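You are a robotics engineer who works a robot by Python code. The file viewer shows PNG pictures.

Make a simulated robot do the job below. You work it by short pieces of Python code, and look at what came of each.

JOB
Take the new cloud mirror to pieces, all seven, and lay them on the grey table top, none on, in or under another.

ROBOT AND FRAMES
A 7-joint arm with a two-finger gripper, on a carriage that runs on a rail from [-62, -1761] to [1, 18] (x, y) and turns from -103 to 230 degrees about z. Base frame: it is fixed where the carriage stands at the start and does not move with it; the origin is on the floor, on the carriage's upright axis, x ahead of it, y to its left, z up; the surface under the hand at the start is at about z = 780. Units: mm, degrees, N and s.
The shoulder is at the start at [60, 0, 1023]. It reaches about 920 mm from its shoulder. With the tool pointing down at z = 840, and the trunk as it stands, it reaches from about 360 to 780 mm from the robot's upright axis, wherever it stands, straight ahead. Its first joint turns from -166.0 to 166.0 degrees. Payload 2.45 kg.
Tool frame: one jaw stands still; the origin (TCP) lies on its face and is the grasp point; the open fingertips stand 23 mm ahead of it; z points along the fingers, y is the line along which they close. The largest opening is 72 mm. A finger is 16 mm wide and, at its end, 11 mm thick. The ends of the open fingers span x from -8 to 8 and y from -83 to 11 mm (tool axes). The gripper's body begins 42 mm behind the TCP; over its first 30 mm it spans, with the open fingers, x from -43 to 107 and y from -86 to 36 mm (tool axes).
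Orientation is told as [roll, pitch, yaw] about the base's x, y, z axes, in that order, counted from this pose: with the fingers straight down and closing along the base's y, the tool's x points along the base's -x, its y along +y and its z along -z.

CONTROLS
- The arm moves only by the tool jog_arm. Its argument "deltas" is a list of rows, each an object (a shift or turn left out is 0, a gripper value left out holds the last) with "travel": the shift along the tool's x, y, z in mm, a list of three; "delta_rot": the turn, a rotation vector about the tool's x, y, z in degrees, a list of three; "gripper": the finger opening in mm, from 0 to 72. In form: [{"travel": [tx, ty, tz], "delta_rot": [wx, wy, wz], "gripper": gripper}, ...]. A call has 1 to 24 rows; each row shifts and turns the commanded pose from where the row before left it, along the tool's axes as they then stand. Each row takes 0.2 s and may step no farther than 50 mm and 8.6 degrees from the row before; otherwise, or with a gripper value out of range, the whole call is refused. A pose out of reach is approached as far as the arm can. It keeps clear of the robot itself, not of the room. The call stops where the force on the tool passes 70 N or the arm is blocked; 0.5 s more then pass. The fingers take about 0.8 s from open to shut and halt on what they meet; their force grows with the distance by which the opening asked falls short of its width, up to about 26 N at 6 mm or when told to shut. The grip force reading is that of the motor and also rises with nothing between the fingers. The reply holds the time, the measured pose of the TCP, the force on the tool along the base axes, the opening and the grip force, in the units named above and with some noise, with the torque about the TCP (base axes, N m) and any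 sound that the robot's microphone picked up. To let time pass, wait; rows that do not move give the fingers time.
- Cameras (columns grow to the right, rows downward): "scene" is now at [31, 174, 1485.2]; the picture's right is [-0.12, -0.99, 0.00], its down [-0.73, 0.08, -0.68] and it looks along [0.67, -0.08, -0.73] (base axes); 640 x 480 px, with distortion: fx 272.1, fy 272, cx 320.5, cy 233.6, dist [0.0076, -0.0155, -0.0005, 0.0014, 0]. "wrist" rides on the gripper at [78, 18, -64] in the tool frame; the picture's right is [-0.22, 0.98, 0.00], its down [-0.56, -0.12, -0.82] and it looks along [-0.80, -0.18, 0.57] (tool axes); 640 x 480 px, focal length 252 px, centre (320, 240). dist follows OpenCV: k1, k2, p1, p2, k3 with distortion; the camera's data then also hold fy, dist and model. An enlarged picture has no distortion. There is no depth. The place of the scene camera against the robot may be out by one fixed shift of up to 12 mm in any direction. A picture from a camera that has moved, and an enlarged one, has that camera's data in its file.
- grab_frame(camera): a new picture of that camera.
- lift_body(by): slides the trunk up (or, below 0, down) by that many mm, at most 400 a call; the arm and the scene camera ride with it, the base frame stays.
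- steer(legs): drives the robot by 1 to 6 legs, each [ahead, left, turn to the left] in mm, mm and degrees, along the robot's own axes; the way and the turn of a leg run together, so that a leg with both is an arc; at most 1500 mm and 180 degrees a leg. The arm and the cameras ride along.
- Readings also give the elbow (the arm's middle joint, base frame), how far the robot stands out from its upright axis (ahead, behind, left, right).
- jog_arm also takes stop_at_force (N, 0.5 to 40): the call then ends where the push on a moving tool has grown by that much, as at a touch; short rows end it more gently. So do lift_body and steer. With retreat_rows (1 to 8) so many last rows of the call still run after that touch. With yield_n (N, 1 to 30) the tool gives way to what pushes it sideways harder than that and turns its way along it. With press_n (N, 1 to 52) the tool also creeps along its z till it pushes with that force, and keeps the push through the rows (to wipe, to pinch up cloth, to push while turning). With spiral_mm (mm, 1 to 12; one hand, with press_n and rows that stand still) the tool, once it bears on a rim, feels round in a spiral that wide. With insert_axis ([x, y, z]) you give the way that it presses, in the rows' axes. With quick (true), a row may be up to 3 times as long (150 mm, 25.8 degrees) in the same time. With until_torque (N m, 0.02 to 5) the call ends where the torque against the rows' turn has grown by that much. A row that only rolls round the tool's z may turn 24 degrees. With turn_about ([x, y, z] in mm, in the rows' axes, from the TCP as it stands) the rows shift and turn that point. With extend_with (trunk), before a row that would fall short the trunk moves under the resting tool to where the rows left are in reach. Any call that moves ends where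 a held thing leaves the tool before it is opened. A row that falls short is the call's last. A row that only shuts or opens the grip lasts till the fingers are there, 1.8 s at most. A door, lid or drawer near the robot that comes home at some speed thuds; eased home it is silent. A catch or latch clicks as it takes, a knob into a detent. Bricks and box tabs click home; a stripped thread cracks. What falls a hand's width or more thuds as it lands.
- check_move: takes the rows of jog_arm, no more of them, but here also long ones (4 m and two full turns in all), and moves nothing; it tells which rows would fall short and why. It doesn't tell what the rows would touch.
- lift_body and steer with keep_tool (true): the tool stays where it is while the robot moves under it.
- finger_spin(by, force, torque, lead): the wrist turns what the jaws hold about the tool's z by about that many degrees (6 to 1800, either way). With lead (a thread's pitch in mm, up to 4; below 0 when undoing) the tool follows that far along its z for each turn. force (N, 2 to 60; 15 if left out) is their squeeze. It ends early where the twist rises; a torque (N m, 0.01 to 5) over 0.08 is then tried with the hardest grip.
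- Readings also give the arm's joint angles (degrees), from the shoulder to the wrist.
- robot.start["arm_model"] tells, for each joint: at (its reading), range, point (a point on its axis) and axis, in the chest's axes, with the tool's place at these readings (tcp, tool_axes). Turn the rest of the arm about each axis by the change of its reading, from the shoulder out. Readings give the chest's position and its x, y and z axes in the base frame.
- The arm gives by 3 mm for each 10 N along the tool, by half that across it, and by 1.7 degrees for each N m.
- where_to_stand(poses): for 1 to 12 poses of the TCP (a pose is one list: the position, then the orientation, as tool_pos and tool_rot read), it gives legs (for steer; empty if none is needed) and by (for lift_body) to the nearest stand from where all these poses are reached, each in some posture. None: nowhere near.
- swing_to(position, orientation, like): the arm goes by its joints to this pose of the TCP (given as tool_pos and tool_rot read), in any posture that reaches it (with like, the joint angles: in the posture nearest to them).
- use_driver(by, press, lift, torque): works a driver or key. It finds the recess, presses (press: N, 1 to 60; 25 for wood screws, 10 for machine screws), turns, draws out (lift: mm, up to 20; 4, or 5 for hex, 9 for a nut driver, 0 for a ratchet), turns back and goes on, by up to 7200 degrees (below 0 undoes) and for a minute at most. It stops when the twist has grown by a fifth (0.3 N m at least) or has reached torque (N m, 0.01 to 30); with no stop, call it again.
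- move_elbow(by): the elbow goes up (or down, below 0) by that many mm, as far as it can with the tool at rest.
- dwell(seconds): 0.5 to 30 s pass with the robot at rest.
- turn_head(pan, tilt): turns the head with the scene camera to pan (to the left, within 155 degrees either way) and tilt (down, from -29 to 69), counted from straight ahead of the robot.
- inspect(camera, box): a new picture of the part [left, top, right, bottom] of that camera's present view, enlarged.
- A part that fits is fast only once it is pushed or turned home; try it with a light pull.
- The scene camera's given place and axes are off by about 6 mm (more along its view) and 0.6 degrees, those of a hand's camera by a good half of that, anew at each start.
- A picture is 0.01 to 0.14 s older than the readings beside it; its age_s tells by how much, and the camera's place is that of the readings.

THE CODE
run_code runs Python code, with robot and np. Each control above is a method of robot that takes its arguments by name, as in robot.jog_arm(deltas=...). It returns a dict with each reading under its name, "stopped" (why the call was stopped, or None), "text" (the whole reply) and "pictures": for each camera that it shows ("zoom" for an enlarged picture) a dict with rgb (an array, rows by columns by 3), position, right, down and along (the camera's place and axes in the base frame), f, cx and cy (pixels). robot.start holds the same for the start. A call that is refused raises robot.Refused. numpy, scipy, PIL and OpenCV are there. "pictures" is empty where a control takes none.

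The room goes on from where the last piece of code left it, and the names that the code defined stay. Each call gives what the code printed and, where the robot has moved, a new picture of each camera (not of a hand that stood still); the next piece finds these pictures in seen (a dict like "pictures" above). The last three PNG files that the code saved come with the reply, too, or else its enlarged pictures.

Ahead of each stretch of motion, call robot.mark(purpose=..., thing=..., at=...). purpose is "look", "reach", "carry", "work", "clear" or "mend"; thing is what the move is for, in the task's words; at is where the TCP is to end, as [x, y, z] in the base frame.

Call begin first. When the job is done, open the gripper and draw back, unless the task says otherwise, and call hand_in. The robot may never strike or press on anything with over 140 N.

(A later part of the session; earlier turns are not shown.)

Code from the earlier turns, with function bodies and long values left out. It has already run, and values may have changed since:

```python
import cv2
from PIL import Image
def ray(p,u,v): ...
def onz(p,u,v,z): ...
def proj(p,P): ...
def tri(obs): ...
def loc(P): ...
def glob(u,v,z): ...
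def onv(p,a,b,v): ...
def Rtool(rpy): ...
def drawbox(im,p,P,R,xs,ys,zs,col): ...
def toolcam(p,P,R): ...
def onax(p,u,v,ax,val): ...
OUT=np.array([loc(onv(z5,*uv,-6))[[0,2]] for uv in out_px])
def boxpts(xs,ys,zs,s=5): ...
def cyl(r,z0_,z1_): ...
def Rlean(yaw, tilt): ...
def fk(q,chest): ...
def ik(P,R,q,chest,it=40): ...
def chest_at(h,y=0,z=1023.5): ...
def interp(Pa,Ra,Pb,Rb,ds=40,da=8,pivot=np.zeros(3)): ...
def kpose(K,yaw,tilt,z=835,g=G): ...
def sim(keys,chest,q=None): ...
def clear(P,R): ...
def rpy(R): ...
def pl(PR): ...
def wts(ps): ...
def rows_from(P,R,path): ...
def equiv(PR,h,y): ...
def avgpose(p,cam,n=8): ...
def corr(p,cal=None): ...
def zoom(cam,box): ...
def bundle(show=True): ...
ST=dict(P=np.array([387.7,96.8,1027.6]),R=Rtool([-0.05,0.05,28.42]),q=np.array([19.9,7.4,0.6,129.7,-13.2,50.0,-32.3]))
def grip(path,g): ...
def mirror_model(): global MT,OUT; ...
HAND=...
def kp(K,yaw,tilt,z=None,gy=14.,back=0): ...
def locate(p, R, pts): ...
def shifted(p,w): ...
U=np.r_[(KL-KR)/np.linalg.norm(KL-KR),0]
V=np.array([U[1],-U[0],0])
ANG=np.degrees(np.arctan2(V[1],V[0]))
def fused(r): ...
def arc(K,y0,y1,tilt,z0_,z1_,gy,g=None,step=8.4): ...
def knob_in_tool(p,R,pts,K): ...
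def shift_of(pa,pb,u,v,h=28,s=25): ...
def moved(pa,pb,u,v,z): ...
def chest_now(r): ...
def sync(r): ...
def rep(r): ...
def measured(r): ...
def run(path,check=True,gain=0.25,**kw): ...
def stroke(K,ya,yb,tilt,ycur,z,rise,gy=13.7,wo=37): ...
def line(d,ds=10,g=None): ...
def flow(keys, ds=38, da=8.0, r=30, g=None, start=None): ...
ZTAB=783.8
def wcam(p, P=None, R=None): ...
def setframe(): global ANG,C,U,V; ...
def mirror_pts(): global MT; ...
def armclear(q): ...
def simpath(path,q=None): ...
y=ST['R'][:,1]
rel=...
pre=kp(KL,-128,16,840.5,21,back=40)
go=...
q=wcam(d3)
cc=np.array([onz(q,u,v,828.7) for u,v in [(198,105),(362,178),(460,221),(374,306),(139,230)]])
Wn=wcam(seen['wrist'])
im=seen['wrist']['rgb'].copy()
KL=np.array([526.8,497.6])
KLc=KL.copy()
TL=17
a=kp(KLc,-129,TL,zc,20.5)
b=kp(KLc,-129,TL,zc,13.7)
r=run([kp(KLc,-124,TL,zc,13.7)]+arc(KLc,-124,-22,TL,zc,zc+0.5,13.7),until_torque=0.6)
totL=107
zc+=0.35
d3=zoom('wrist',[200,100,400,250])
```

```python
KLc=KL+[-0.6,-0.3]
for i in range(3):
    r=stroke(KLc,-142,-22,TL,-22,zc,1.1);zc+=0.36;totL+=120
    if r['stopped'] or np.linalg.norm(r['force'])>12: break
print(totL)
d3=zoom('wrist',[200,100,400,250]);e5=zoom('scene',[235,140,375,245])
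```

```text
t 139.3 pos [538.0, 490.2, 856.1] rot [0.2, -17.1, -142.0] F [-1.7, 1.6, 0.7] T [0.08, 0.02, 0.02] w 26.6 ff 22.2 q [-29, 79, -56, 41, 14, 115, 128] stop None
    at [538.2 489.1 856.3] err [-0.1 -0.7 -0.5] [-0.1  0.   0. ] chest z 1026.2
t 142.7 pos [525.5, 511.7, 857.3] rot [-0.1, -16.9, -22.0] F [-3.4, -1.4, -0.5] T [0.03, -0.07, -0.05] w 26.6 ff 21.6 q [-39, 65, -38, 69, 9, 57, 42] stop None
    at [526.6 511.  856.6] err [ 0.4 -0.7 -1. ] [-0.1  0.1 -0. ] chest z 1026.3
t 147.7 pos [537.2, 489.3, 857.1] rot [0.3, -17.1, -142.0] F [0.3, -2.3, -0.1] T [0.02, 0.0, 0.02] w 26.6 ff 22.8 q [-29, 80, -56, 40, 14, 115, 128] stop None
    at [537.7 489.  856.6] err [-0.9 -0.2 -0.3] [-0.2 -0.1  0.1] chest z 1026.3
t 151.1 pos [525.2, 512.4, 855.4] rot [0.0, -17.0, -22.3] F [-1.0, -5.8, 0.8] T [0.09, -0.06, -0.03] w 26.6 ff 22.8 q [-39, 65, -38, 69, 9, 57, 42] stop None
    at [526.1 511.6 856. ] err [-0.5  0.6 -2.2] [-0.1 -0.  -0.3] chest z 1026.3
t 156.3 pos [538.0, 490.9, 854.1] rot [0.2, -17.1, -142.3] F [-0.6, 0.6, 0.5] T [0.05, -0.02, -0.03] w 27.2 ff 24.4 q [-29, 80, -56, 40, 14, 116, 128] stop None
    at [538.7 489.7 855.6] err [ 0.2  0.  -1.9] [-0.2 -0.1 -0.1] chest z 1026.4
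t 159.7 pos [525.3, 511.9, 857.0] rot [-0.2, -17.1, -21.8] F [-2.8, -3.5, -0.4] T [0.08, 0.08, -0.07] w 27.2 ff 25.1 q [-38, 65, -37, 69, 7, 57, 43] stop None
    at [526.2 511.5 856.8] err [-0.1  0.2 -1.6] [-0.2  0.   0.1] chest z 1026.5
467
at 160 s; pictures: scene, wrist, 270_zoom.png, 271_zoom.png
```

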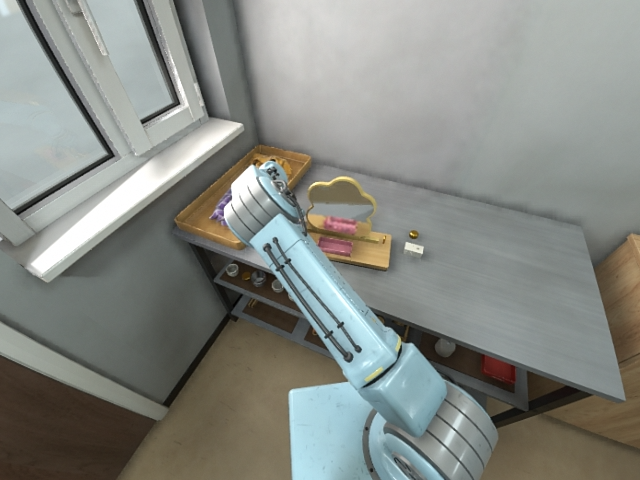

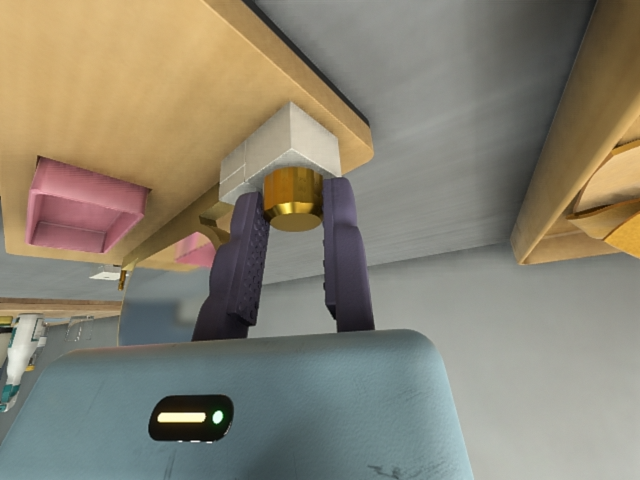

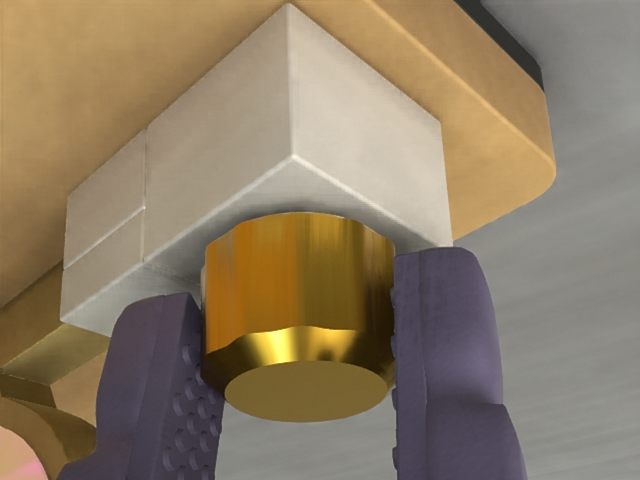

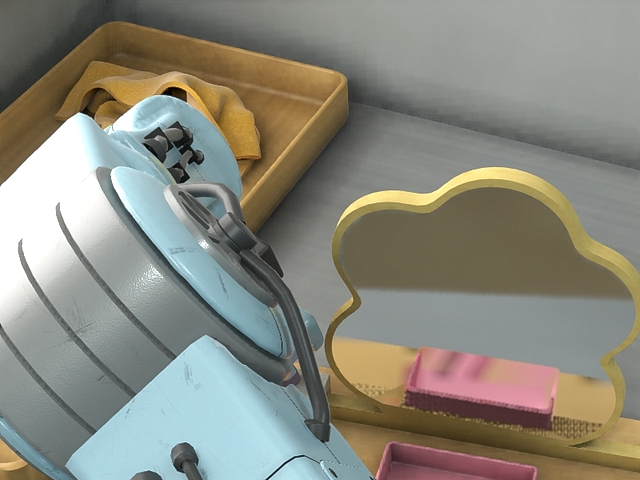

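```python
KLc=KL+[-0.8,-0.6]
for i in range(6):
    r=stroke(KLc,-142,-22,TL,-22,zc,2.2);zc+=0.33;totL+=120
    if r['stopped'] or np.linalg.norm(r['force'])>12 or (r['force'][2]>-1.0 and totL>900): break
print(totL)
d3=zoom('wrist',[200,100,400,250]);e5=zoom('scene',[235,140,375,245])
```

```text
t 164.9 pos [538.5, 490.9, 855.8] rot [0.2, -16.8, -142.4] F [0.7, -0.6, -0.7] T [-0.04, -0.02, -0.03] w 26.6 ff 21.3 q [-29, 79, -55, 41, 14, 114, 128] stop None
    at [538.3 490.3 856.3] err [-0.2  1.1 -1.2] [-0.  -0.3 -0.2] chest z 1026.5
t 168.3 pos [526.2, 511.8, 856.8] rot [-0.1, -17.0, -21.8] F [-5.4, -2.3, -4.4] T [0.21, 0.0, -0.09] w 26.6 ff 21.7 q [-38, 64, -36, 69, 7, 56, 43] stop None
    at [527.2 511.8 856.8] err [ 1.3  0.7 -1.9] [-0.  -0.   0.2] chest z 1026.5
t 173.6 pos [538.3, 490.2, 855.9] rot [0.1, -16.9, -142.1] F [0.6, -2.8, -0.1] T [0.0, 0.01, -0.01] w 26.5 ff 23.2 q [-29, 79, -55, 41, 14, 114, 128] stop None
    at [538.3 489.8 856.1] err [-0.1  0.9 -1.8] [ 0.  -0.2 -0.1] chest z 1026.6
t 177.0 pos [526.3, 512.0, 857.6] rot [0.3, -17.0, -22.0] F [-2.5, -1.9, -1.9] T [-0.02, 0.03, -0.05] w 26.5 ff 23.5 q [-38, 64, -35, 70, 6, 55, 44] stop None
    at [527.4 511.4 857.4] err [ 1.2  0.1 -2.3] [ 0.3 -0.1  0.1] chest z 1026.1
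t 182.4 pos [537.4, 488.8, 856.8] rot [0.0, -17.0, -142.1] F [-0.2, 1.7, -1.1] T [-0.01, -0.01, -0.02] w 27.4 ff 25.1 q [-28, 79, -54, 41, 13, 114, 129] stop None
    at [538.1 487.9 857.2] err [-0.2 -1.6 -0.9] [ 0.1 -0.  -0.1] chest z 1026.2
t 185.8 pos [527.2, 511.4, 857.8] rot [0.3, -17.1, -22.1] F [0.5, 1.3, -5.7] T [0.05, -0.05, 0.01] w 27.4 ff 24.7 q [-37, 64, -34, 69, 5, 55, 45] stop None
    at [527.6 510.9 857.9] err [ 0.8 -0.8 -1. ] [ 0.2 -0.2  0. ] chest z 1026.2
t 191.4 pos [537.7, 490.5, 857.1] rot [0.1, -16.9, -142.0] F [-1.3, 1.5, -0.3] T [-0.03, -0.04, 0.02] w 26.6 ff 21.5 q [-28, 78, -53, 41, 12, 114, 129] stop None
    at [537.8 489.4 857.4] err [-0.3 -0.1 -1.2] [ 0.  -0.2  0. ] chest z 1026.3
t 194.8 pos [526.1, 511.7, 858.3] rot [0.2, -17.0, -22.1] F [-0.6, 0.6, -2.0] T [0.06, 0.09, -0.02] w 26.6 ff 21.8 q [-37, 64, -34, 69, 5, 55, 45] stop None
    at [527.8 511.3 858.6] err [ 1.3 -0.3 -1.7] [ 0.2 -0.2  0.1] chest z 1026.1
t 199.7 pos [537.9, 490.4, 859.1] rot [0.1, -17.1, -142.0] F [-0.3, 0.3, 1.3] T [-0.02, 0.01, -0.03] w 26.6 ff 22.9 q [-28, 78, -53, 40, 12, 114, 129] stop None
    at [538.  489.4 858.7] err [-0.4  0.  -0.7] [-0.1 -0.  -0.1] chest z 1026.1
t 203.1 pos [527.8, 512.2, 859.2] rot [0.2, -17.4, -22.1] F [-1.0, -0.2, -4.3] T [0.22, 0.03, -0.03] w 26.6 ff 22.7 q [-37, 63, -34, 69, 4, 56, 45] stop None
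    at [527.5 511.2 859.7] err [ 1.  -0.3 -0.3] [ 0.1 -0.3 -0.1] chest z 1026.7
t 208.1 pos [537.4, 489.6, 859.0] rot [0.1, -17.3, -142.2] F [-0.5, 0.6, -0.6] T [0.05, 0.0, -0.01] w 27.1 ff 25.7 q [-28, 78, -53, 40, 12, 114, 129] stop None
    at [537.8 488.4 859.4] err [-0.5 -0.9  0.3] [-0.2  0.2 -0.1] chest z 1026.8
t 211.5 pos [526.7, 511.5, 859.4] rot [0.2, -17.2, -21.8] F [3.8, 1.0, -2.0] T [0.06, -0.03, 0.04] w 27.1 ff 25.0 q [-37, 63, -33, 69, 3, 55, 46] stop None
    at [527.5 511.2 859.3] err [ 0.3 -0.4 -1.5] [ 0.1 -0.2  0.3] chest z 1026.4
1187
at 211 s; pictures: scene, wrist, 309_zoom.png, 310_zoom.png
```

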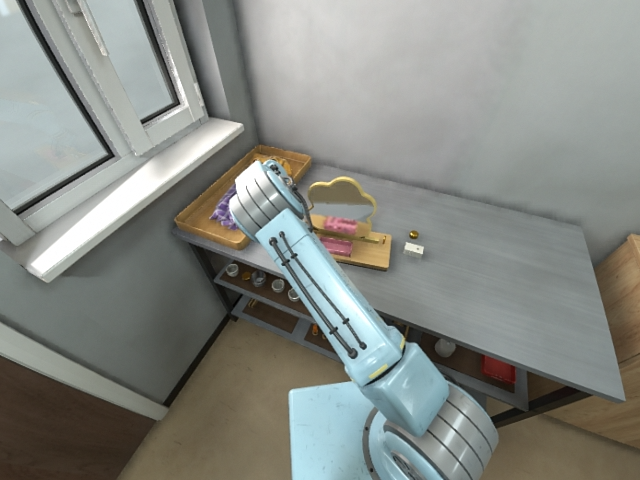

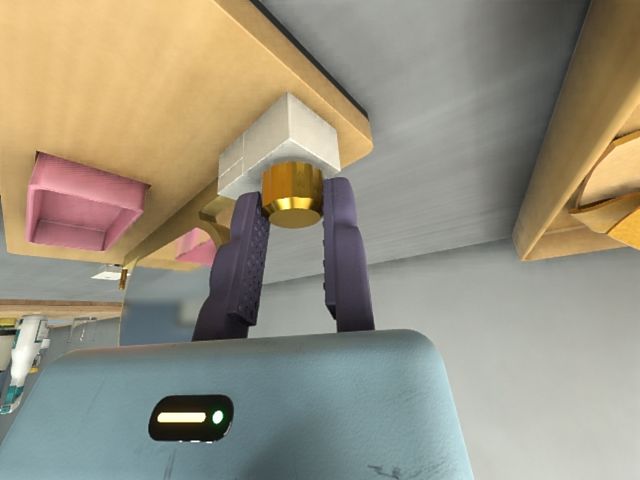

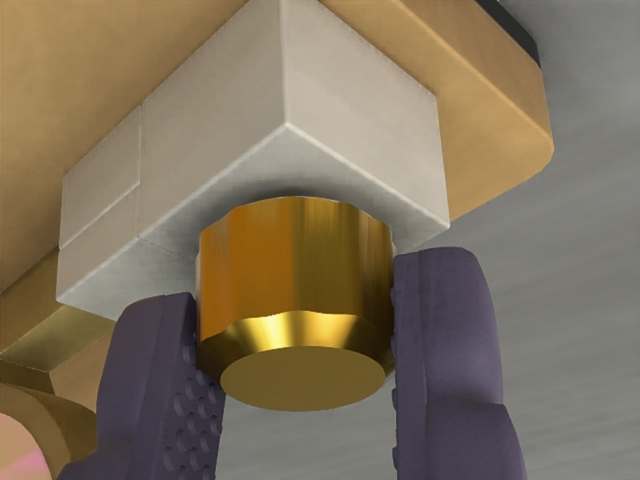

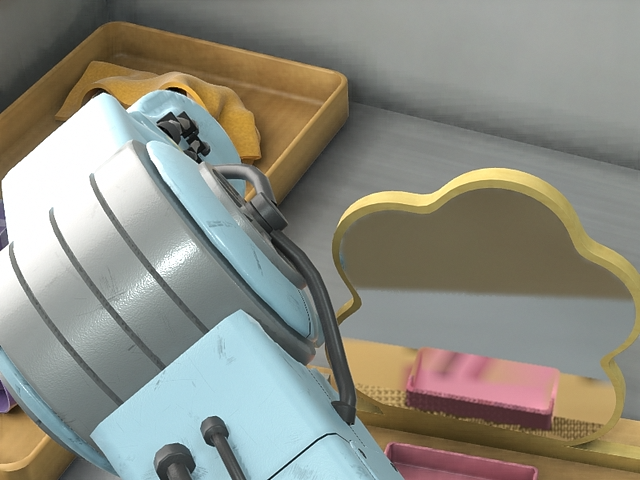

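```python
KLc=KL+[-0.4,-0.5];zc-=0.4
for i in range(5):
    r=stroke(KLc,-142,-22,TL,-22,zc,2.4);zc+=0.33;totL+=120
    if r['stopped'] or np.linalg.norm(r['force'])>12 or (r['force'][2]>-1.5 and totL>1350): break
print(totL)
d3=zoom('wrist',[200,100,400,250])
```

```text
t 216.8 pos [538.6, 489.4, 858.5] rot [0.1, -17.3, -142.4] F [-0.9, 2.7, 0.1] T [-0.04, 0.01, 0.01] w 26.8 ff 21.9 q [-28, 78, -52, 40, 11, 114, 130] stop None
    at [538.2 488.6 858.4] err [-0.4 -1.2 -1. ] [-0.3  0.2 -0.3] chest z 1026.4
t 220.2 pos [527.0, 511.9, 859.3] rot [0.1, -16.9, -21.8] F [0.2, 3.0, -4.8] T [0.03, -0.06, -0.05] w 26.8 ff 21.8 q [-36, 63, -33, 69, 3, 55, 46] stop None
    at [528.  510.8 859.4] err [ 0.8 -1.2 -0.9] [0.1 0.  0.3] chest z 1026.2
t 225.3 pos [539.0, 488.7, 860.0] rot [0.0, -17.2, -142.1] F [-2.8, 2.4, 0.5] T [0.0, -0.03, 0.0] w 26.2 ff 23.2 q [-28, 78, -52, 41, 11, 114, 130] stop None
    at [538.6 488.3 860.1] err [ 0.3 -1.4  0.4] [-0.1  0.2 -0.2] chest z 1026.2
t 228.7 pos [527.5, 511.0, 859.2] rot [0.1, -17.0, -22.1] F [-1.1, 3.8, -2.0] T [0.11, -0.05, -0.03] w 26.2 ff 23.0 q [-36, 63, -32, 69, 1, 55, 47] stop None
    at [528.1 510.5 860.2] err [ 1.3 -1.7 -1.3] [ 0.2 -0.  -0.1] chest z 1026.0
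t 233.8 pos [537.8, 490.0, 859.3] rot [0.2, -17.3, -142.3] F [-0.3, 0.1, 0.3] T [0.02, 0.0, -0.01] w 27.3 ff 25.3 q [-28, 78, -51, 40, 10, 114, 130] stop None
    at [538.1 488.7 859.5] err [-0.6 -0.7 -0.5] [-0.4  0.1 -0.2] chest z 1026.1
t 237.2 pos [527.3, 511.1, 861.2] rot [-0.2, -16.9, -22.2] F [0.9, 0.3, -1.1] T [0.03, 0.01, -0.02] w 27.3 ff 24.8 q [-36, 62, -31, 69, 0, 56, 48] stop None
    at [527.8 510.9 861.6] err [ 0.7 -0.8 -0.4] [-0.1  0.1 -0.2] chest z 1025.7
1547
at 237 s; pictures: scene, wrist, 330_zoom.png
```

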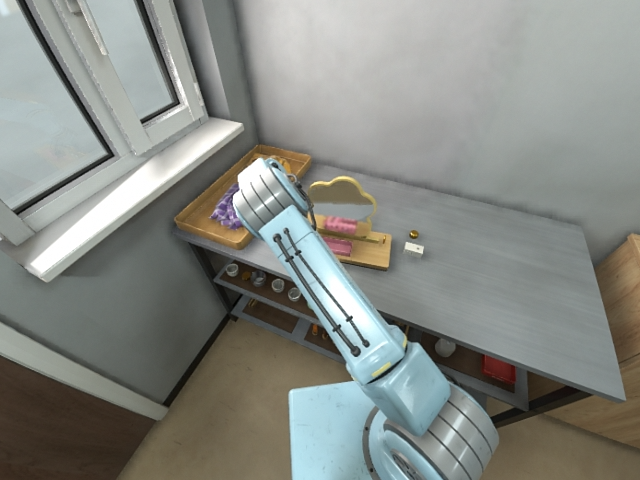

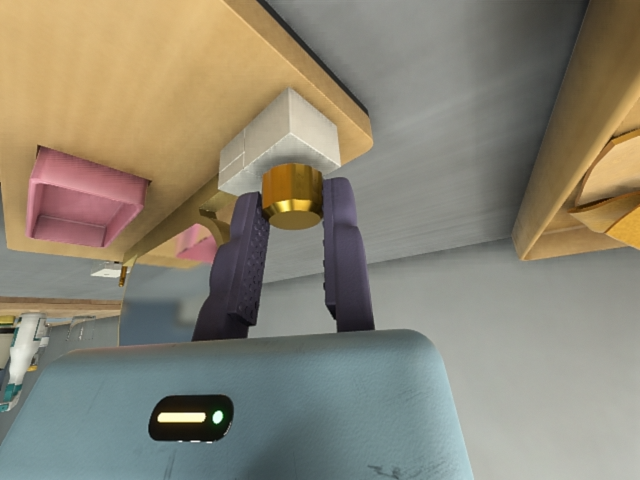

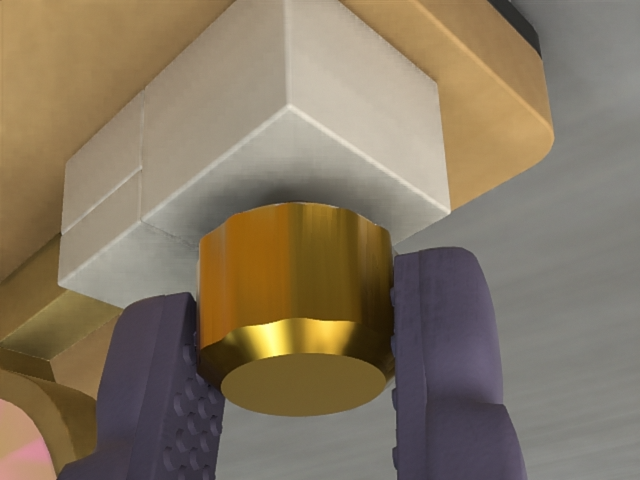

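```python
robot.mark(purpose='carry',thing='left gold knob (thumb nut) of the cloud mirror',at=[400,440,810])
r=run([(ST['P']+[0,0,d],ST['R']) for d in (1,2,3,4.5,7,11,16,21)],stop_at_force=4)
d3=zoom('wrist',[190,60,410,225]);e5=zoom('scene',[165,170,405,350])
```

```text
t 239.2 pos [527.2, 512.3, 883.8] rot [-0.2, -16.9, -22.4] F [0.5, -0.9, -1.4] T [0.03, 0.01, 0.01] w 27.3 ff 24.8 q [-36, 61, -32, 69, -1, 58, 47] stop None
    at [527.8 510.8 884.4] err [ 0.6 -0.5  1.6] [-0.   0.1 -0.4] chest z 1025.7
at 239 s; pictures: scene, wrist, 335_zoom.png, 336_zoom.png
```

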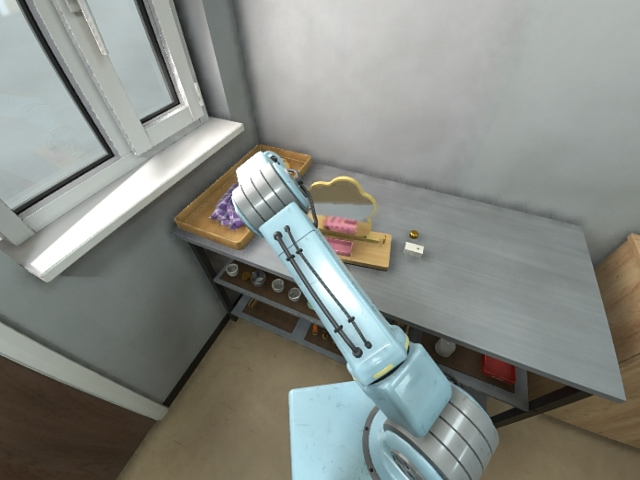

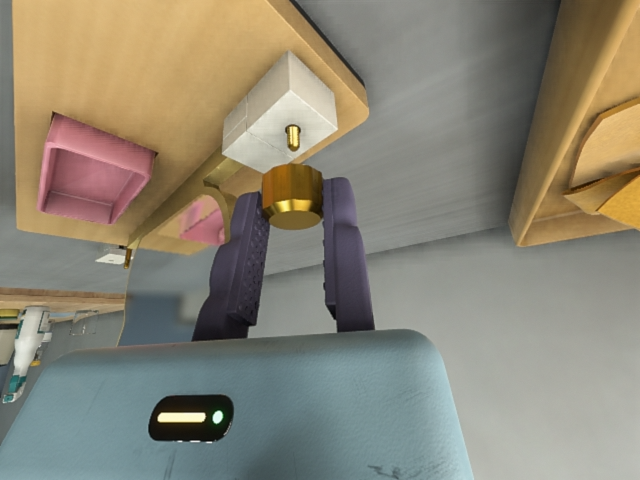

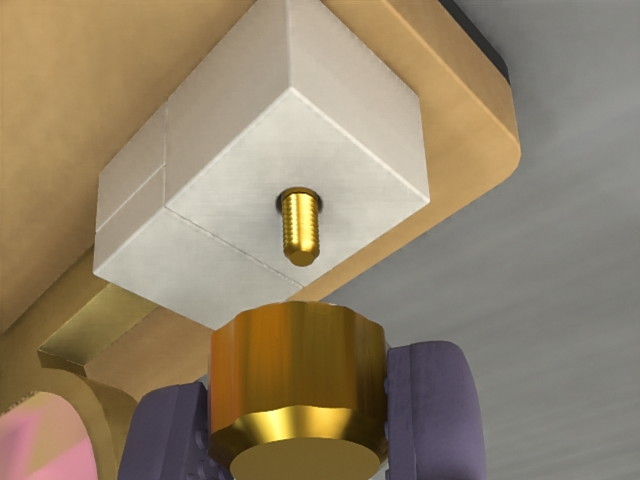

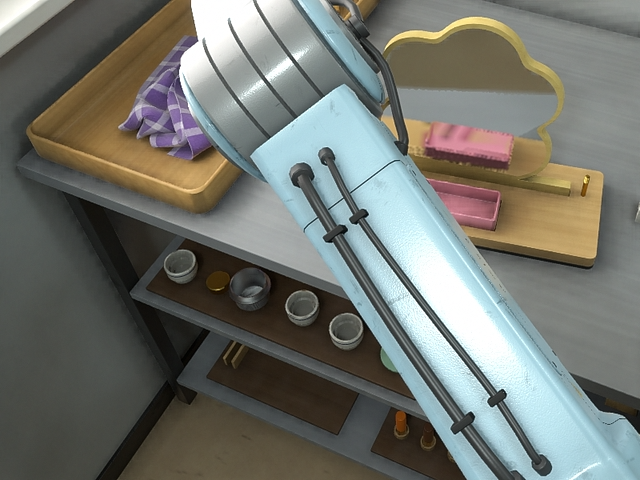

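```python
Sn=corr(dict(seen['scene'],cam='scene'))
print('front edge',[onz(corr(e5),u,v,ZTAB) for u,v in [(20,163),(280,266),(630,392)]],[onz(Sn,u,v,ZTAB) for u,v in [(625,399),(581,226)]])
print('base front corner',onz(corr(e5),592,268,ZTAB))
q=wcam(d3);cc=np.array([onz(q,u,v,828.7) for u,v in [(291,88),(430,201),(165,207),(303,287)]]);print(cc,cc.mean(0),onz(q,299,203,828.7),onz(q,94,273,828.7))
STUDL=cc.mean(0)[:2]
```

```text
front edge [array([369.5, 904.1, 783.8]), array([348.9, 502.8, 783.8]), array([341.3,  95.1, 783.8])] [array([ 324.1, -415.5,  783.8]), array([ 918.5, -437.6,  783.8])]
base front corner [478.3 163.6 783.8]
[[509.6 509.6 828.7]
 [540.7 514.1 828.7]
 [513.9 478.  828.7]
 [545.  482.1 828.7]] [527.3 495.9 828.7] [527.2 496.2 828.7] [517.  454.5 828.7]
at 239 s; pictures: none, as the robot has not moved
```

```python
NL=np.array([404,335.])
tgt=kp(NL,-30,TL,813.5-16.3);print(tgt[0])
path=flow([(np.array([465,500,890.]),Rlean(-23,TL)),(np.array([412,400,870.]),Rlean(-28,TL)),(tgt[0]+[0,0,25],tgt[1]),tgt],ds=28,r=25)
q=simpath(path)
robot.mark(purpose='carry',thing='left gold knob (thumb nut) of the cloud mirror',at=[float(x) for x in tgt[0]-[0,0,3.5]])
r=run(path)
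r=run(line([0,0,-9.1],1.3),stop_at_force=2.5)
```

```text
[406.7 349.6 813.5]
[(37, 136, 0), (43, 149, 0), (52, 154, 0), (55, 154, 0), (61, 156, 0), (74, 162, 0), (85, 167, 0), (92, 171, 0), (96, 173, 0), (98, 175, 0)]
[-41.  50. -29. 117.  14.  18.  58.]
t 241.7 pos [406.0, 349.0, 812.6] rot [-0.2, -17.3, -30.1] F [0.3, 0.5, -1.4] T [0.03, -0.01, 0.02] w 27.3 ff 25.5 q [-42, 50, -30, 116, 16, 18, 56] stop None
    at [406.6 349.1 813.6] err [-0.2 -0.6  0.6] [-0.3 -0.2 -0.1] chest z 1026.5
t 243.1 pos [404.3, 348.3, 810.6] rot [-0.2, -17.2, -30.0] F [1.3, 0.0, 0.7] T [-0.02, 0.01, 0.02] w 27.3 ff 24.7 q [-41, 50, -30, 117, 16, 17, 56] stop stopped in row 5: the force on the tool changed by as much as was asked; the commanded pose now lies on the row's line, as far along as the tool got
    {'stopped in row 5': "the force on the tool changed by as much as was asked; the commanded pose now lies on the row's line, as far along as the tool got"}
    at [405.5 348.7 810.4] err [-1.3 -0.8  5.8] [-0.2 -0.1 -0.1] chest z 1026.5
at 243 s; pictures: scene, wrist
```

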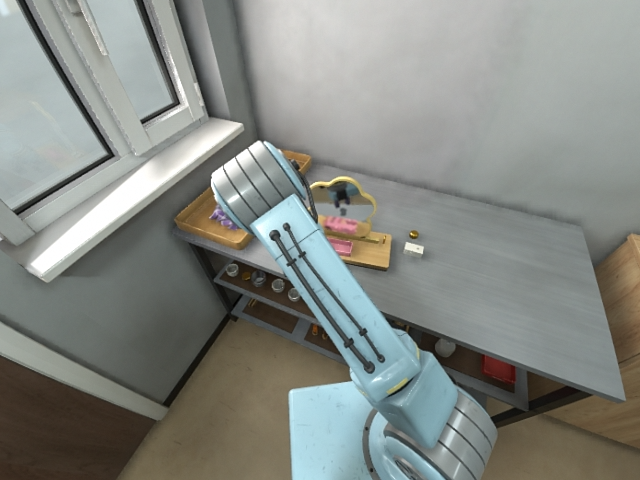

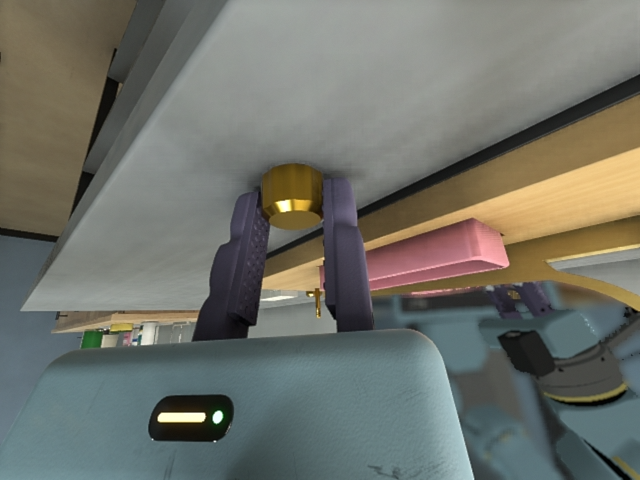

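```python
KL=(STUDL+KL+[0.3,-1])/2;setframe();mirror_pts();print(KL,ANG)
CLm=KL-6*U[:2];YL=ANG-90+0.1
y=ST['R'][:,1]
rel=[(ST['P'],ST['R'],45),(ST['P']+5*y+[0,0,2],ST['R'],45),(ST['P']+6*y+[0,0,22],ST['R'],45),(ST['P']+16*y+[0,0,50],Rlean(-34,TL),45)]
pre=kp(CLm,YL,TL,818,22.5,back=42)
go=flow([(np.array([455,490,892.]),Rlean(-62,TL)),(np.array([505,520,890.]),Rlean(-76,TL)),pre],ds=36,start=rel[-1][:2],r=30)
q=simpath(rel+go+[kp(CLm,YL,TL,z,15.5) for z in (818,840,862)])
robot.mark(purpose='clear',thing='left gold knob (thumb nut)',at=[float(x) for x in rel[-1][0]])
r=run(rel)
robot.mark(purpose='reach',thing='left white clamp of the cloud mirror',at=[float(x) for x in kp(CLm,YL,TL,818,15.5)[0]])
r=run(go)
d3=zoom('wrist',[200,40,420,205]);e5=zoom('scene',[280,170,440,290])
```

```text
[527.2 496.3] 7.623971054100081
[(100, 177, 0), (97, 174, 0), (96, 173, 0), (90, 166, 0), (77, 151, 0), (63, 144, 0), (53, 148, 0), (48, 153, 0), (48, 154, 0), (47, 147, 0), (41, 126, 0), (13, 102, 0), (21, 111, 0), (28, 122, 0)]
[-34.  73. -48.  48.   2.  96.  84.]
t 244.6 pos [415.9, 361.6, 859.5] rot [0.0, -17.0, -33.9] F [0.6, -0.9, 0.3] T [0.02, 0.0, -0.04] w 45.0 ff 0.0 q [-45, 47, -36, 113, 12, 29, 57] stop None
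    at [415.3 361.2 859.7] err [ 1.8 -1.1 -0.5] [-0.  -0.   0.1] chest z 1026.0
t 246.6 pos [549.4, 511.1, 876.4] rot [-0.1, -16.8, -82.4] F [0.4, -0.4, 0.2] T [-0.01, 0.02, 0.01] w 45.0 ff 0.1 q [-31, 76, -46, 39, 0, 101, 85] stop None
    at [550.2 509.9 876.2] err [ 2.1 -0.5  1.8] [ 0.2  0.2 -0.2] chest z 1026.1
at 247 s; pictures: scene, wrist, 351_zoom.png, 352_zoom.png
```

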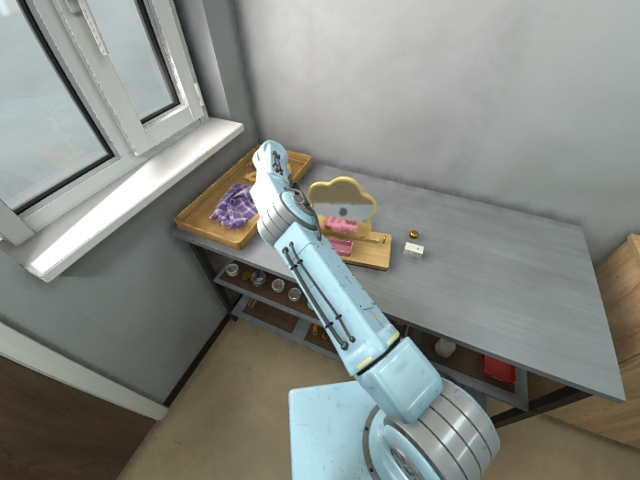

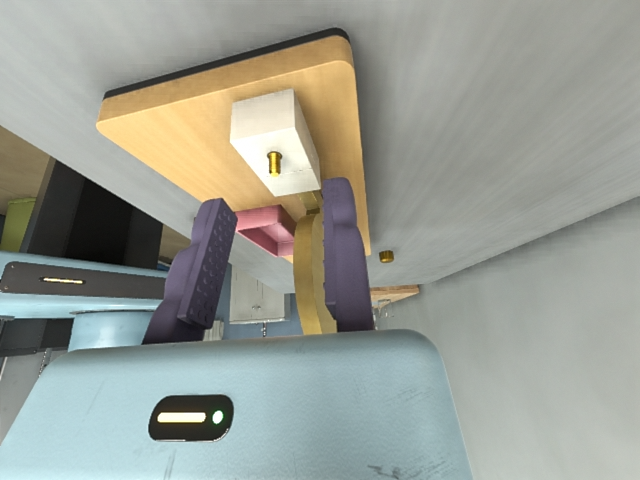

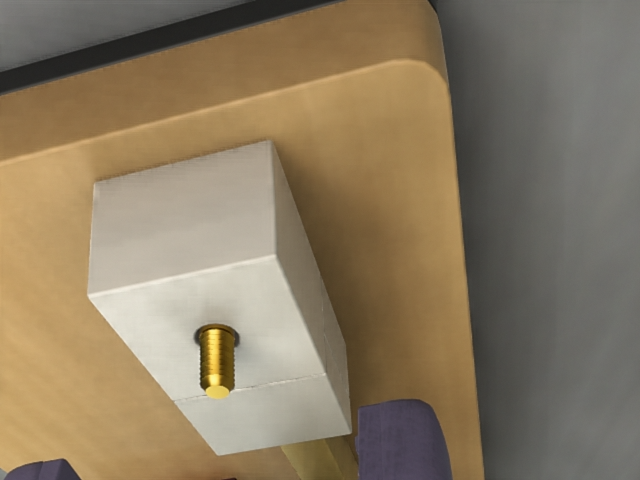

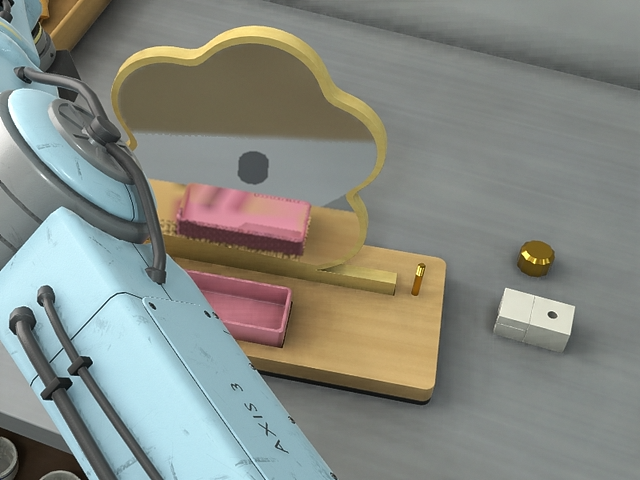

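```python
q=wcam(d3);cc=np.array([onz(q,u,v,828.7) for u,v in [(87,295),(277,255),(174,401),(327,374)]]);cen=cc.mean(0)[:2];print(cc,cen,KL,onz(q,218,455,828.7),onz(q,351,433,828.7))
assert np.linalg.norm(cen-KL)<4
ST['P']=ST['P']+0.6*(ST['Pm']-ST['P'])
KL=(KL+cen)/2;setframe();mirror_pts();CLm=KL-4*U[:2]
a=kp(CLm,YL,19,818,22.5);b=kp(CLm,YL,19,818,15.6);print(clear(*a),clear(*b))
r=run(flow([a],ds=14)+[(*b,40),(*b,22)])
assert 28<r['grip_width']<33 and not r['stopped']
ZCL=ST['Pm'][2]
robot.mark(purpose='carry',thing='left white clamp of the cloud mirror',at=[428,235,812])
F=np.array(r['force'])
r=run(line([F[0]*.15,F[1]*.15,45],12),stop_at_force=7)
d4=zoom('wrist',[180,40,420,220]);e4=zoom('scene',[280,170,440,290])
```

```text
[[508.2 509.1 828.7]
 [539.8 513.3 828.7]
 [512.6 477.2 828.7]
 [544.1 481.2 828.7]] [526.2 495.2] [527.2 496.3] [515.8 453.8 828.7] [547.1 458.1 828.7]
17.81144571919613 17.722993523659326
t 248.7 pos [541.2, 500.7, 832.9] rot [0.3, -18.7, -82.2] F [2.4, 1.3, 0.2] T [0.01, -0.01, 0.05] w 30.8 ff 22.9 q [-33, 77, -46, 46, 2, 93, 88] stop None
    at [540.7 500.1 832.6] err [-1.6  0.5 -1.6] [ 0.3 -0.2  0.1] chest z 1026.1
t 250.9 pos [541.4, 500.4, 877.9] rot [0.2, -18.7, -82.3] F [-0.6, -0.3, 0.6] T [0.01, 0.0, 0.02] w 30.8 ff 22.4 q [-33, 74, -47, 45, -1, 98, 85] stop None
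    at [541.2 499.7 878. ] err [-0.6  0.1 -0.9] [ 0.2  0.  -0. ] chest z 1026.1
at 251 s; pictures: scene, wrist, 360_zoom.png, 361_zoom.png
```

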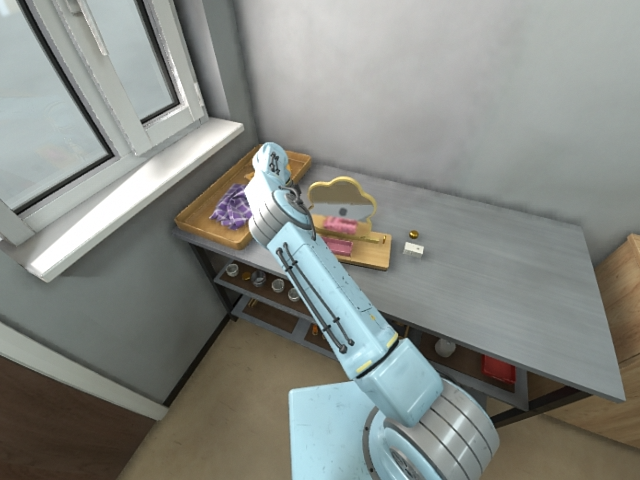

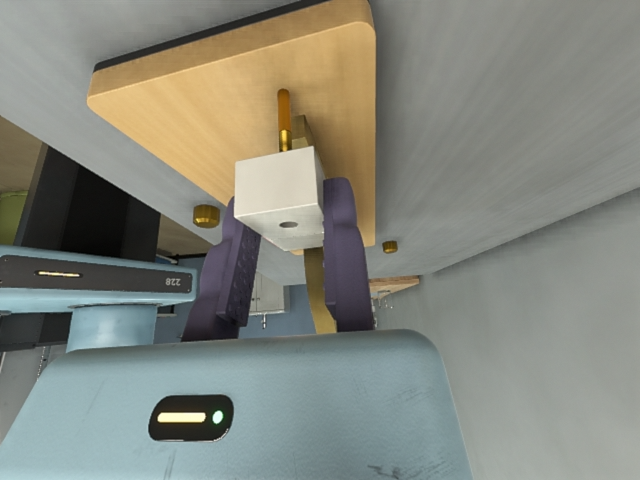

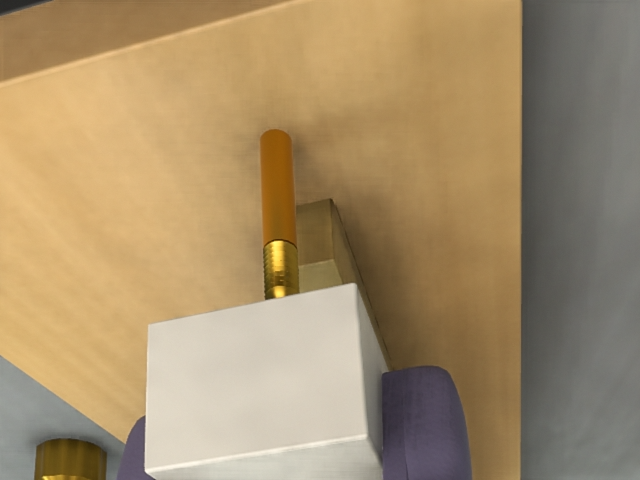

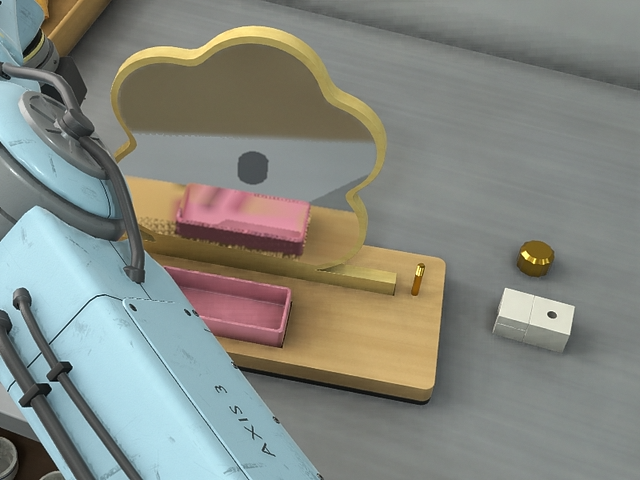

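```python
Rr=Rlean(YL,19);zt=ZCL-21.8+3.5
path=flow([(ST['P']+22*U-14*V+[0,0,6],Rr),(np.array([440,500,885.]),Rr),(np.array([425,290,872.]),Rr),(np.array([427,240,840.]),Rr),(np.array([427,240,zt]),Rr)],ds=28,r=16)
q=simpath(path)
robot.mark(purpose='carry',thing='left white clamp of the cloud mirror',at=[427,240,811])
r=run(path)
r=run(line([0,0,-9.1],1.3),stop_at_force=2.5)
```

```text
[(48, 147, 0), (49, 154, 0), (56, 158, 0), (70, 164, 0), (71, 153, 0), (62, 138, 0), (52, 126, 0), (48, 118, 0), (51, 116, 0), (57, 117, 0), (63, 121, 0), (67, 123, 0), (70, 125, 0), (72, 127, 0), (72, 127, 0)]
[-38.  55. -43. 118.  26.  36.  76.]
t 254.4 pos [426.2, 241.2, 812.8] rot [-0.2, -19.0, -82.1] F [-0.4, 0.5, 0.7] T [0.06, 0.0, -0.01] w 30.8 ff 22.2 q [-39, 55, -44, 118, 27, 36, 75] stop None
    at [426.2 240.5 813.5] err [-0.7  0.4 -1.1] [-0.1  0.2  0.1] chest z 1025.9
t 255.9 pos [427.8, 240.3, 811.7] rot [-0.2, -19.0, -82.1] F [-0.6, -0.2, -0.1] T [0.0, 0.0, 0.01] w 30.8 ff 22.4 q [-38, 56, -43, 118, 27, 36, 75] stop stopped in row 5: the force on the tool changed by as much as was asked; the commanded pose now lies on the row's line, as far along as the tool got
    {'stopped in row 5': "the force on the tool changed by as much as was asked; the commanded pose now lies on the row's line, as far along as the tool got"}
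    at [427.5 239.4 811.3] err [ 0.7 -0.7  6.4] [-0.1  0.1  0.2] chest z 1025.8
at 256 s; pictures: scene, wrist
```

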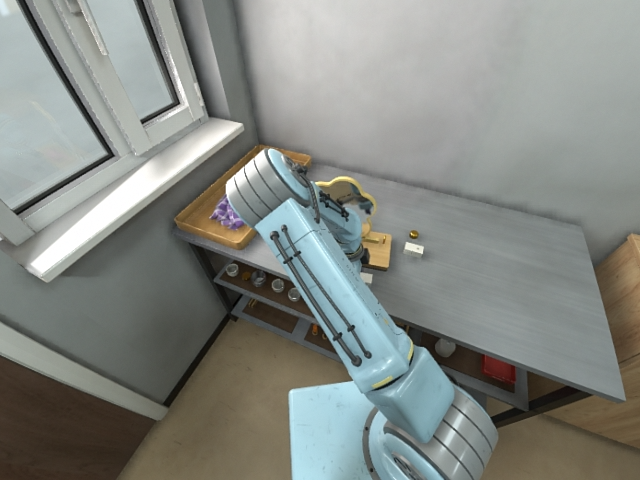

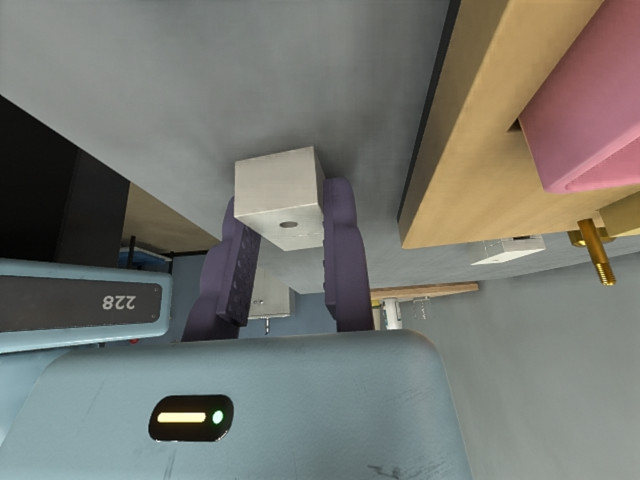

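```python
m=cv2.moments(OUT.astype(np.float32));A=abs(m['m00']);uc=m['m10']/m['m00']*A/(A+268*20);zcm=(m['m01']/m['m00']*A+268*20*809)/(A+268*20);print('area',A,'com',uc,zcm)
YM=ANG-90;RM=Rlean(YM,0)
y=ST['R'][:,1]
rel=[(ST['P'],ST['R'],46),(ST['P']+5*y+[0,0,2],ST['R'],46),(ST['P']+6*y+[0,0,24],ST['R'],46),(ST['P']+7*y+[0,3,58],Rlean(YM,17),46)]
pre=(glob(-2,22,1080),RM)
go=flow([(np.array([455,300,1075.]),Rlean(YM,2)),(np.array([500,330,1095.]),RM),pre],ds=40,start=rel[-1][:2],r=35)
HAND['fing']=np.r_[boxpts((-8,8),(0,15),(23,-42)),boxpts((-8,8),(-46,-60),(23,-42))]
q=simpath(rel+go)
robot.mark(purpose='clear',thing='left white clamp',at=[float(x) for x in rel[-1][0]])
r=run(rel)
robot.mark(purpose='reach',thing='cloud-shaped mirror plate',at=[float(x) for x in glob(-2,6,1026)])
r=run(go)
d3=zoom('wrist',[170,0,450,210]);e5=zoom('scene',[280,120,440,240])
```

```text
area 37463.159355751384 com -0.7073906895919946 904.127250996458
[(71, 126, 0), (66, 121, 0), (65, 120, 0), (64, 119, 0), (60, 122, 0), (62, 136, 0), (64, 158, 0), (64, 185, 0), (78, 214, 0), (63, 232, 0), (41, 234, 0), (27, 229, 0), (25, 221, 0)]
[-26.  45. -47.  70.   4.  93.  64.]
t 257.4 pos [434.5, 245.8, 867.8] rot [-0.3, -16.8, -82.2] F [-0.5, 0.0, 0.8] T [0.01, 0.06, 0.0] w 46.1 ff 0.1 q [-40, 49, -48, 117, 21, 43, 74] stop None
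    at [434.3 244.9 867.7] err [-0.2  1.5 -1.9] [0.1 0.2 0.1] chest z 1025.8
t 259.7 pos [568.4, 344.5, 1080.2] rot [0.1, 0.0, -82.4] F [0.3, 0.1, -0.8] T [0.0, 0.02, 0.01] w 46.1 ff 0.1 q [-26, 44, -46, 71, 4, 92, 64] stop None
    at [ 568.6  343.9 1079.4] err [-0.5 -3.3 -0.4] [ 0.1 -0.  -0.2] chest z 1025.9
at 260 s; pictures: scene, wrist, 376_zoom.png, 377_zoom.png
```

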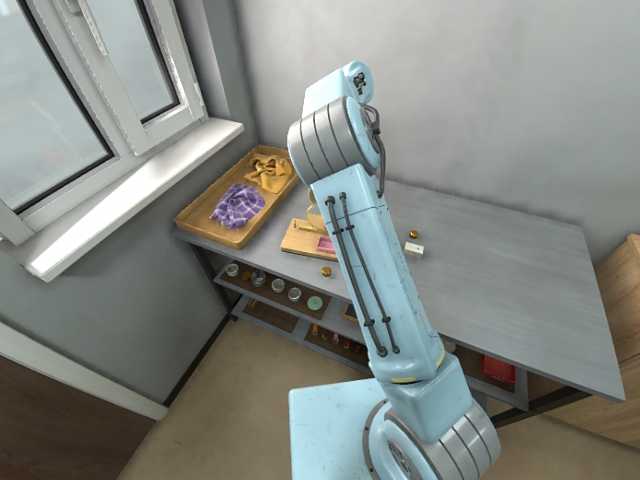

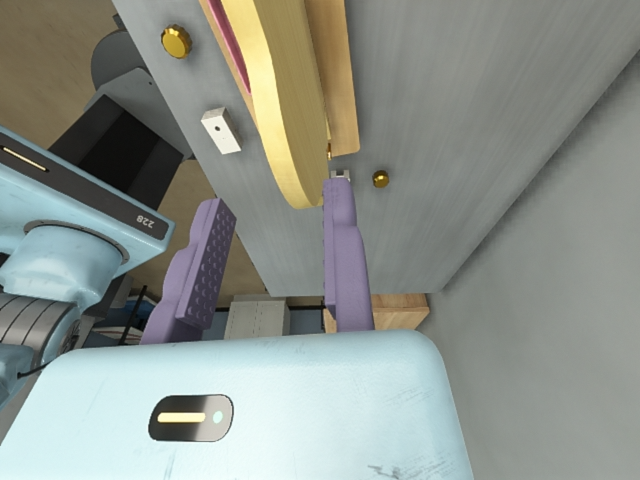

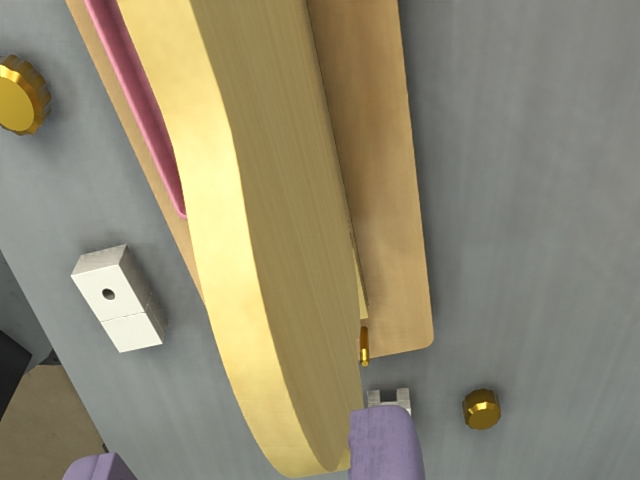

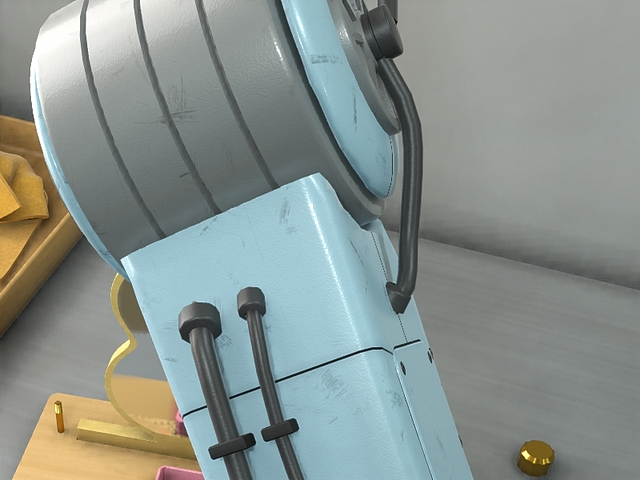

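```python
q=wcam(d3)
def onout(p,u,v):
    o,d=ray(p,u,v);best=None
    for t in np.arange(60,260,0.25):
        l=loc(o+t*d);s=cv2.pointPolygonTest(OUT.astype(np.float32),(float(l[0]),float(l[2])),True)
        if s>=0: return l
        if best is None or s>best[0]: best=(s,l)
    return np.r_[best[1],best[0]]
print('back',[onout(q,*uv) for uv in [(332,471),(305,440),(262,290),(235,150),(200,2)]])
print('front',[onout(q,*uv) for uv in [(285,475),(255,440),(203,300),(178,170),(119,2)]])
print('foot back',[loc(onz(q,u,v,805.6)) for u,v in [(307,2),(349,215),(367,316)]],'stud',loc(onz(q,365,328,805.6)))
print(loc(ST['Pm']))
```

```text
back [array([-86.7,  -4. , 988.9,  -1.4]), array([ -23.9,    4.9, 1037.2]), array([  12.4,    5.9, 1031.2]), array([  30.8,    5.2, 1012.3]), array([  51.9,    7.1, 1010.6])]
front [array([-85.8, -22.6, 988. ,  -0.1]), array([ -20.7,   -6.9, 1037.8]), array([  12.8,   -6.7, 1031. ]), array([  30.2,   -7. , 1013. ]), array([  55. ,   -6. , 1010.8])]
foot back [array([ 10. ,   6.7, 805.6]), array([-79.4,   5.8, 805.6]), array([-142.3,    4. ,  805.6])] stud [-150.5    1.1  805.6]
[  -5.2   21.1 1079.4]
at 260 s; pictures: none, as the robot has not moved
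```

```python
ST['P']=ST['P']+0.5*(ST['Pm']-ST['P'])
path=[(glob(-2,19,1064),RM,38),(glob(-2,15,1046),RM,30),(glob(-2,11,1031),RM,24),(glob(-2,8,1025),RM,22),(glob(-2,5.8,1025),RM,18),(glob(-2,5.8,1025),RM,0)]
r=run(path)
d3=zoom('wrist',[200,110,440,290])
```

```text
t 261.5 pos [553.2, 346.0, 1025.3] rot [0.1, 0.0, -82.4] F [1.5, -0.5, 0.7] T [0.0, 0.01, 0.01] w 11.6 ff 26.0 q [-28, 45, -46, 80, 10, 81, 67] stop None
    at [ 553.3  345.3 1024.9] err [ 0.1  0.4 -0.3] [ 0.1 -0.1 -0.2] chest z 1025.8
at 262 s; pictures: scene, wrist, 382_zoom.png
```

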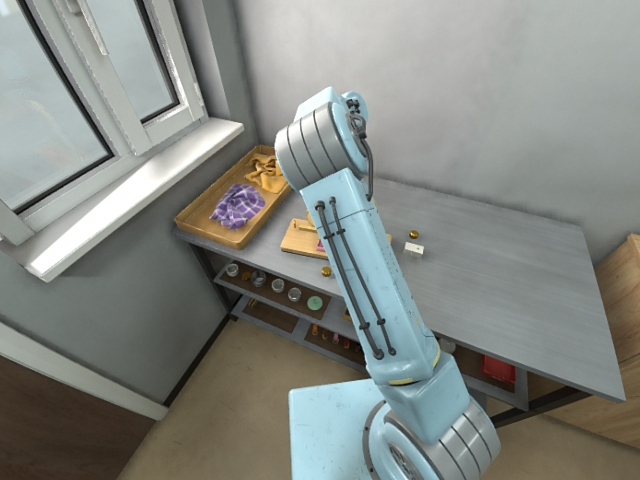

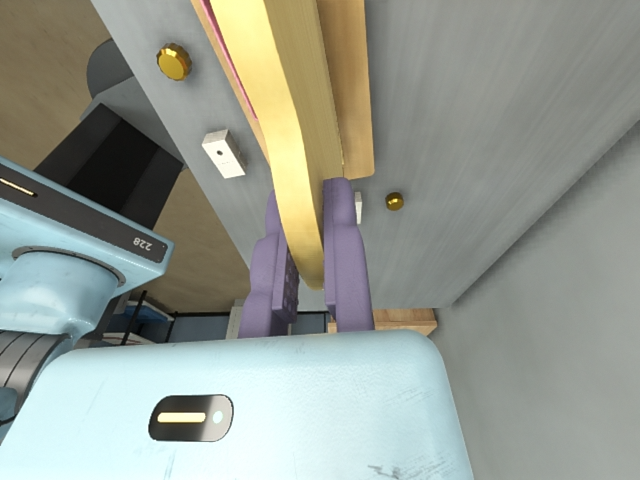

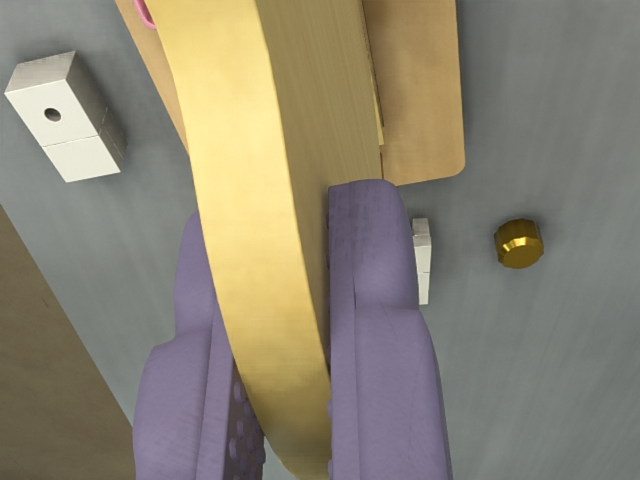

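```python
PG=ST['Pm'].copy()
m0=zoom('scene',[274,205,334,250])
robot.mark(purpose='carry',thing='cloud-shaped mirror plate',at=[600,-90,810])
r=run([(ST['P']+0.2*V+[0,0,d],ST['R']) for d in (2,5,9,14,20,28)],stop_at_force=12)
m1=zoom('scene',[274,205,334,250]);d4=zoom('wrist',[200,110,440,290])
```

```text
t 263.3 pos [552.7, 347.9, 1054.5] rot [0.1, 0.0, -82.4] F [-0.8, -0.4, -5.1] T [0.02, -0.07, 0.03] w 11.6 ff 25.8 q [-28, 44, -46, 77, 7, 86, 66] stop None
    at [ 553.2  346.9 1053.4] err [0.1 1.8 2. ] [ 0.1 -0.1 -0.1] chest z 1025.9
at 263 s; pictures: scene, wrist, 384_zoom.png, 388_zoom.png, 389_zoom.png
```

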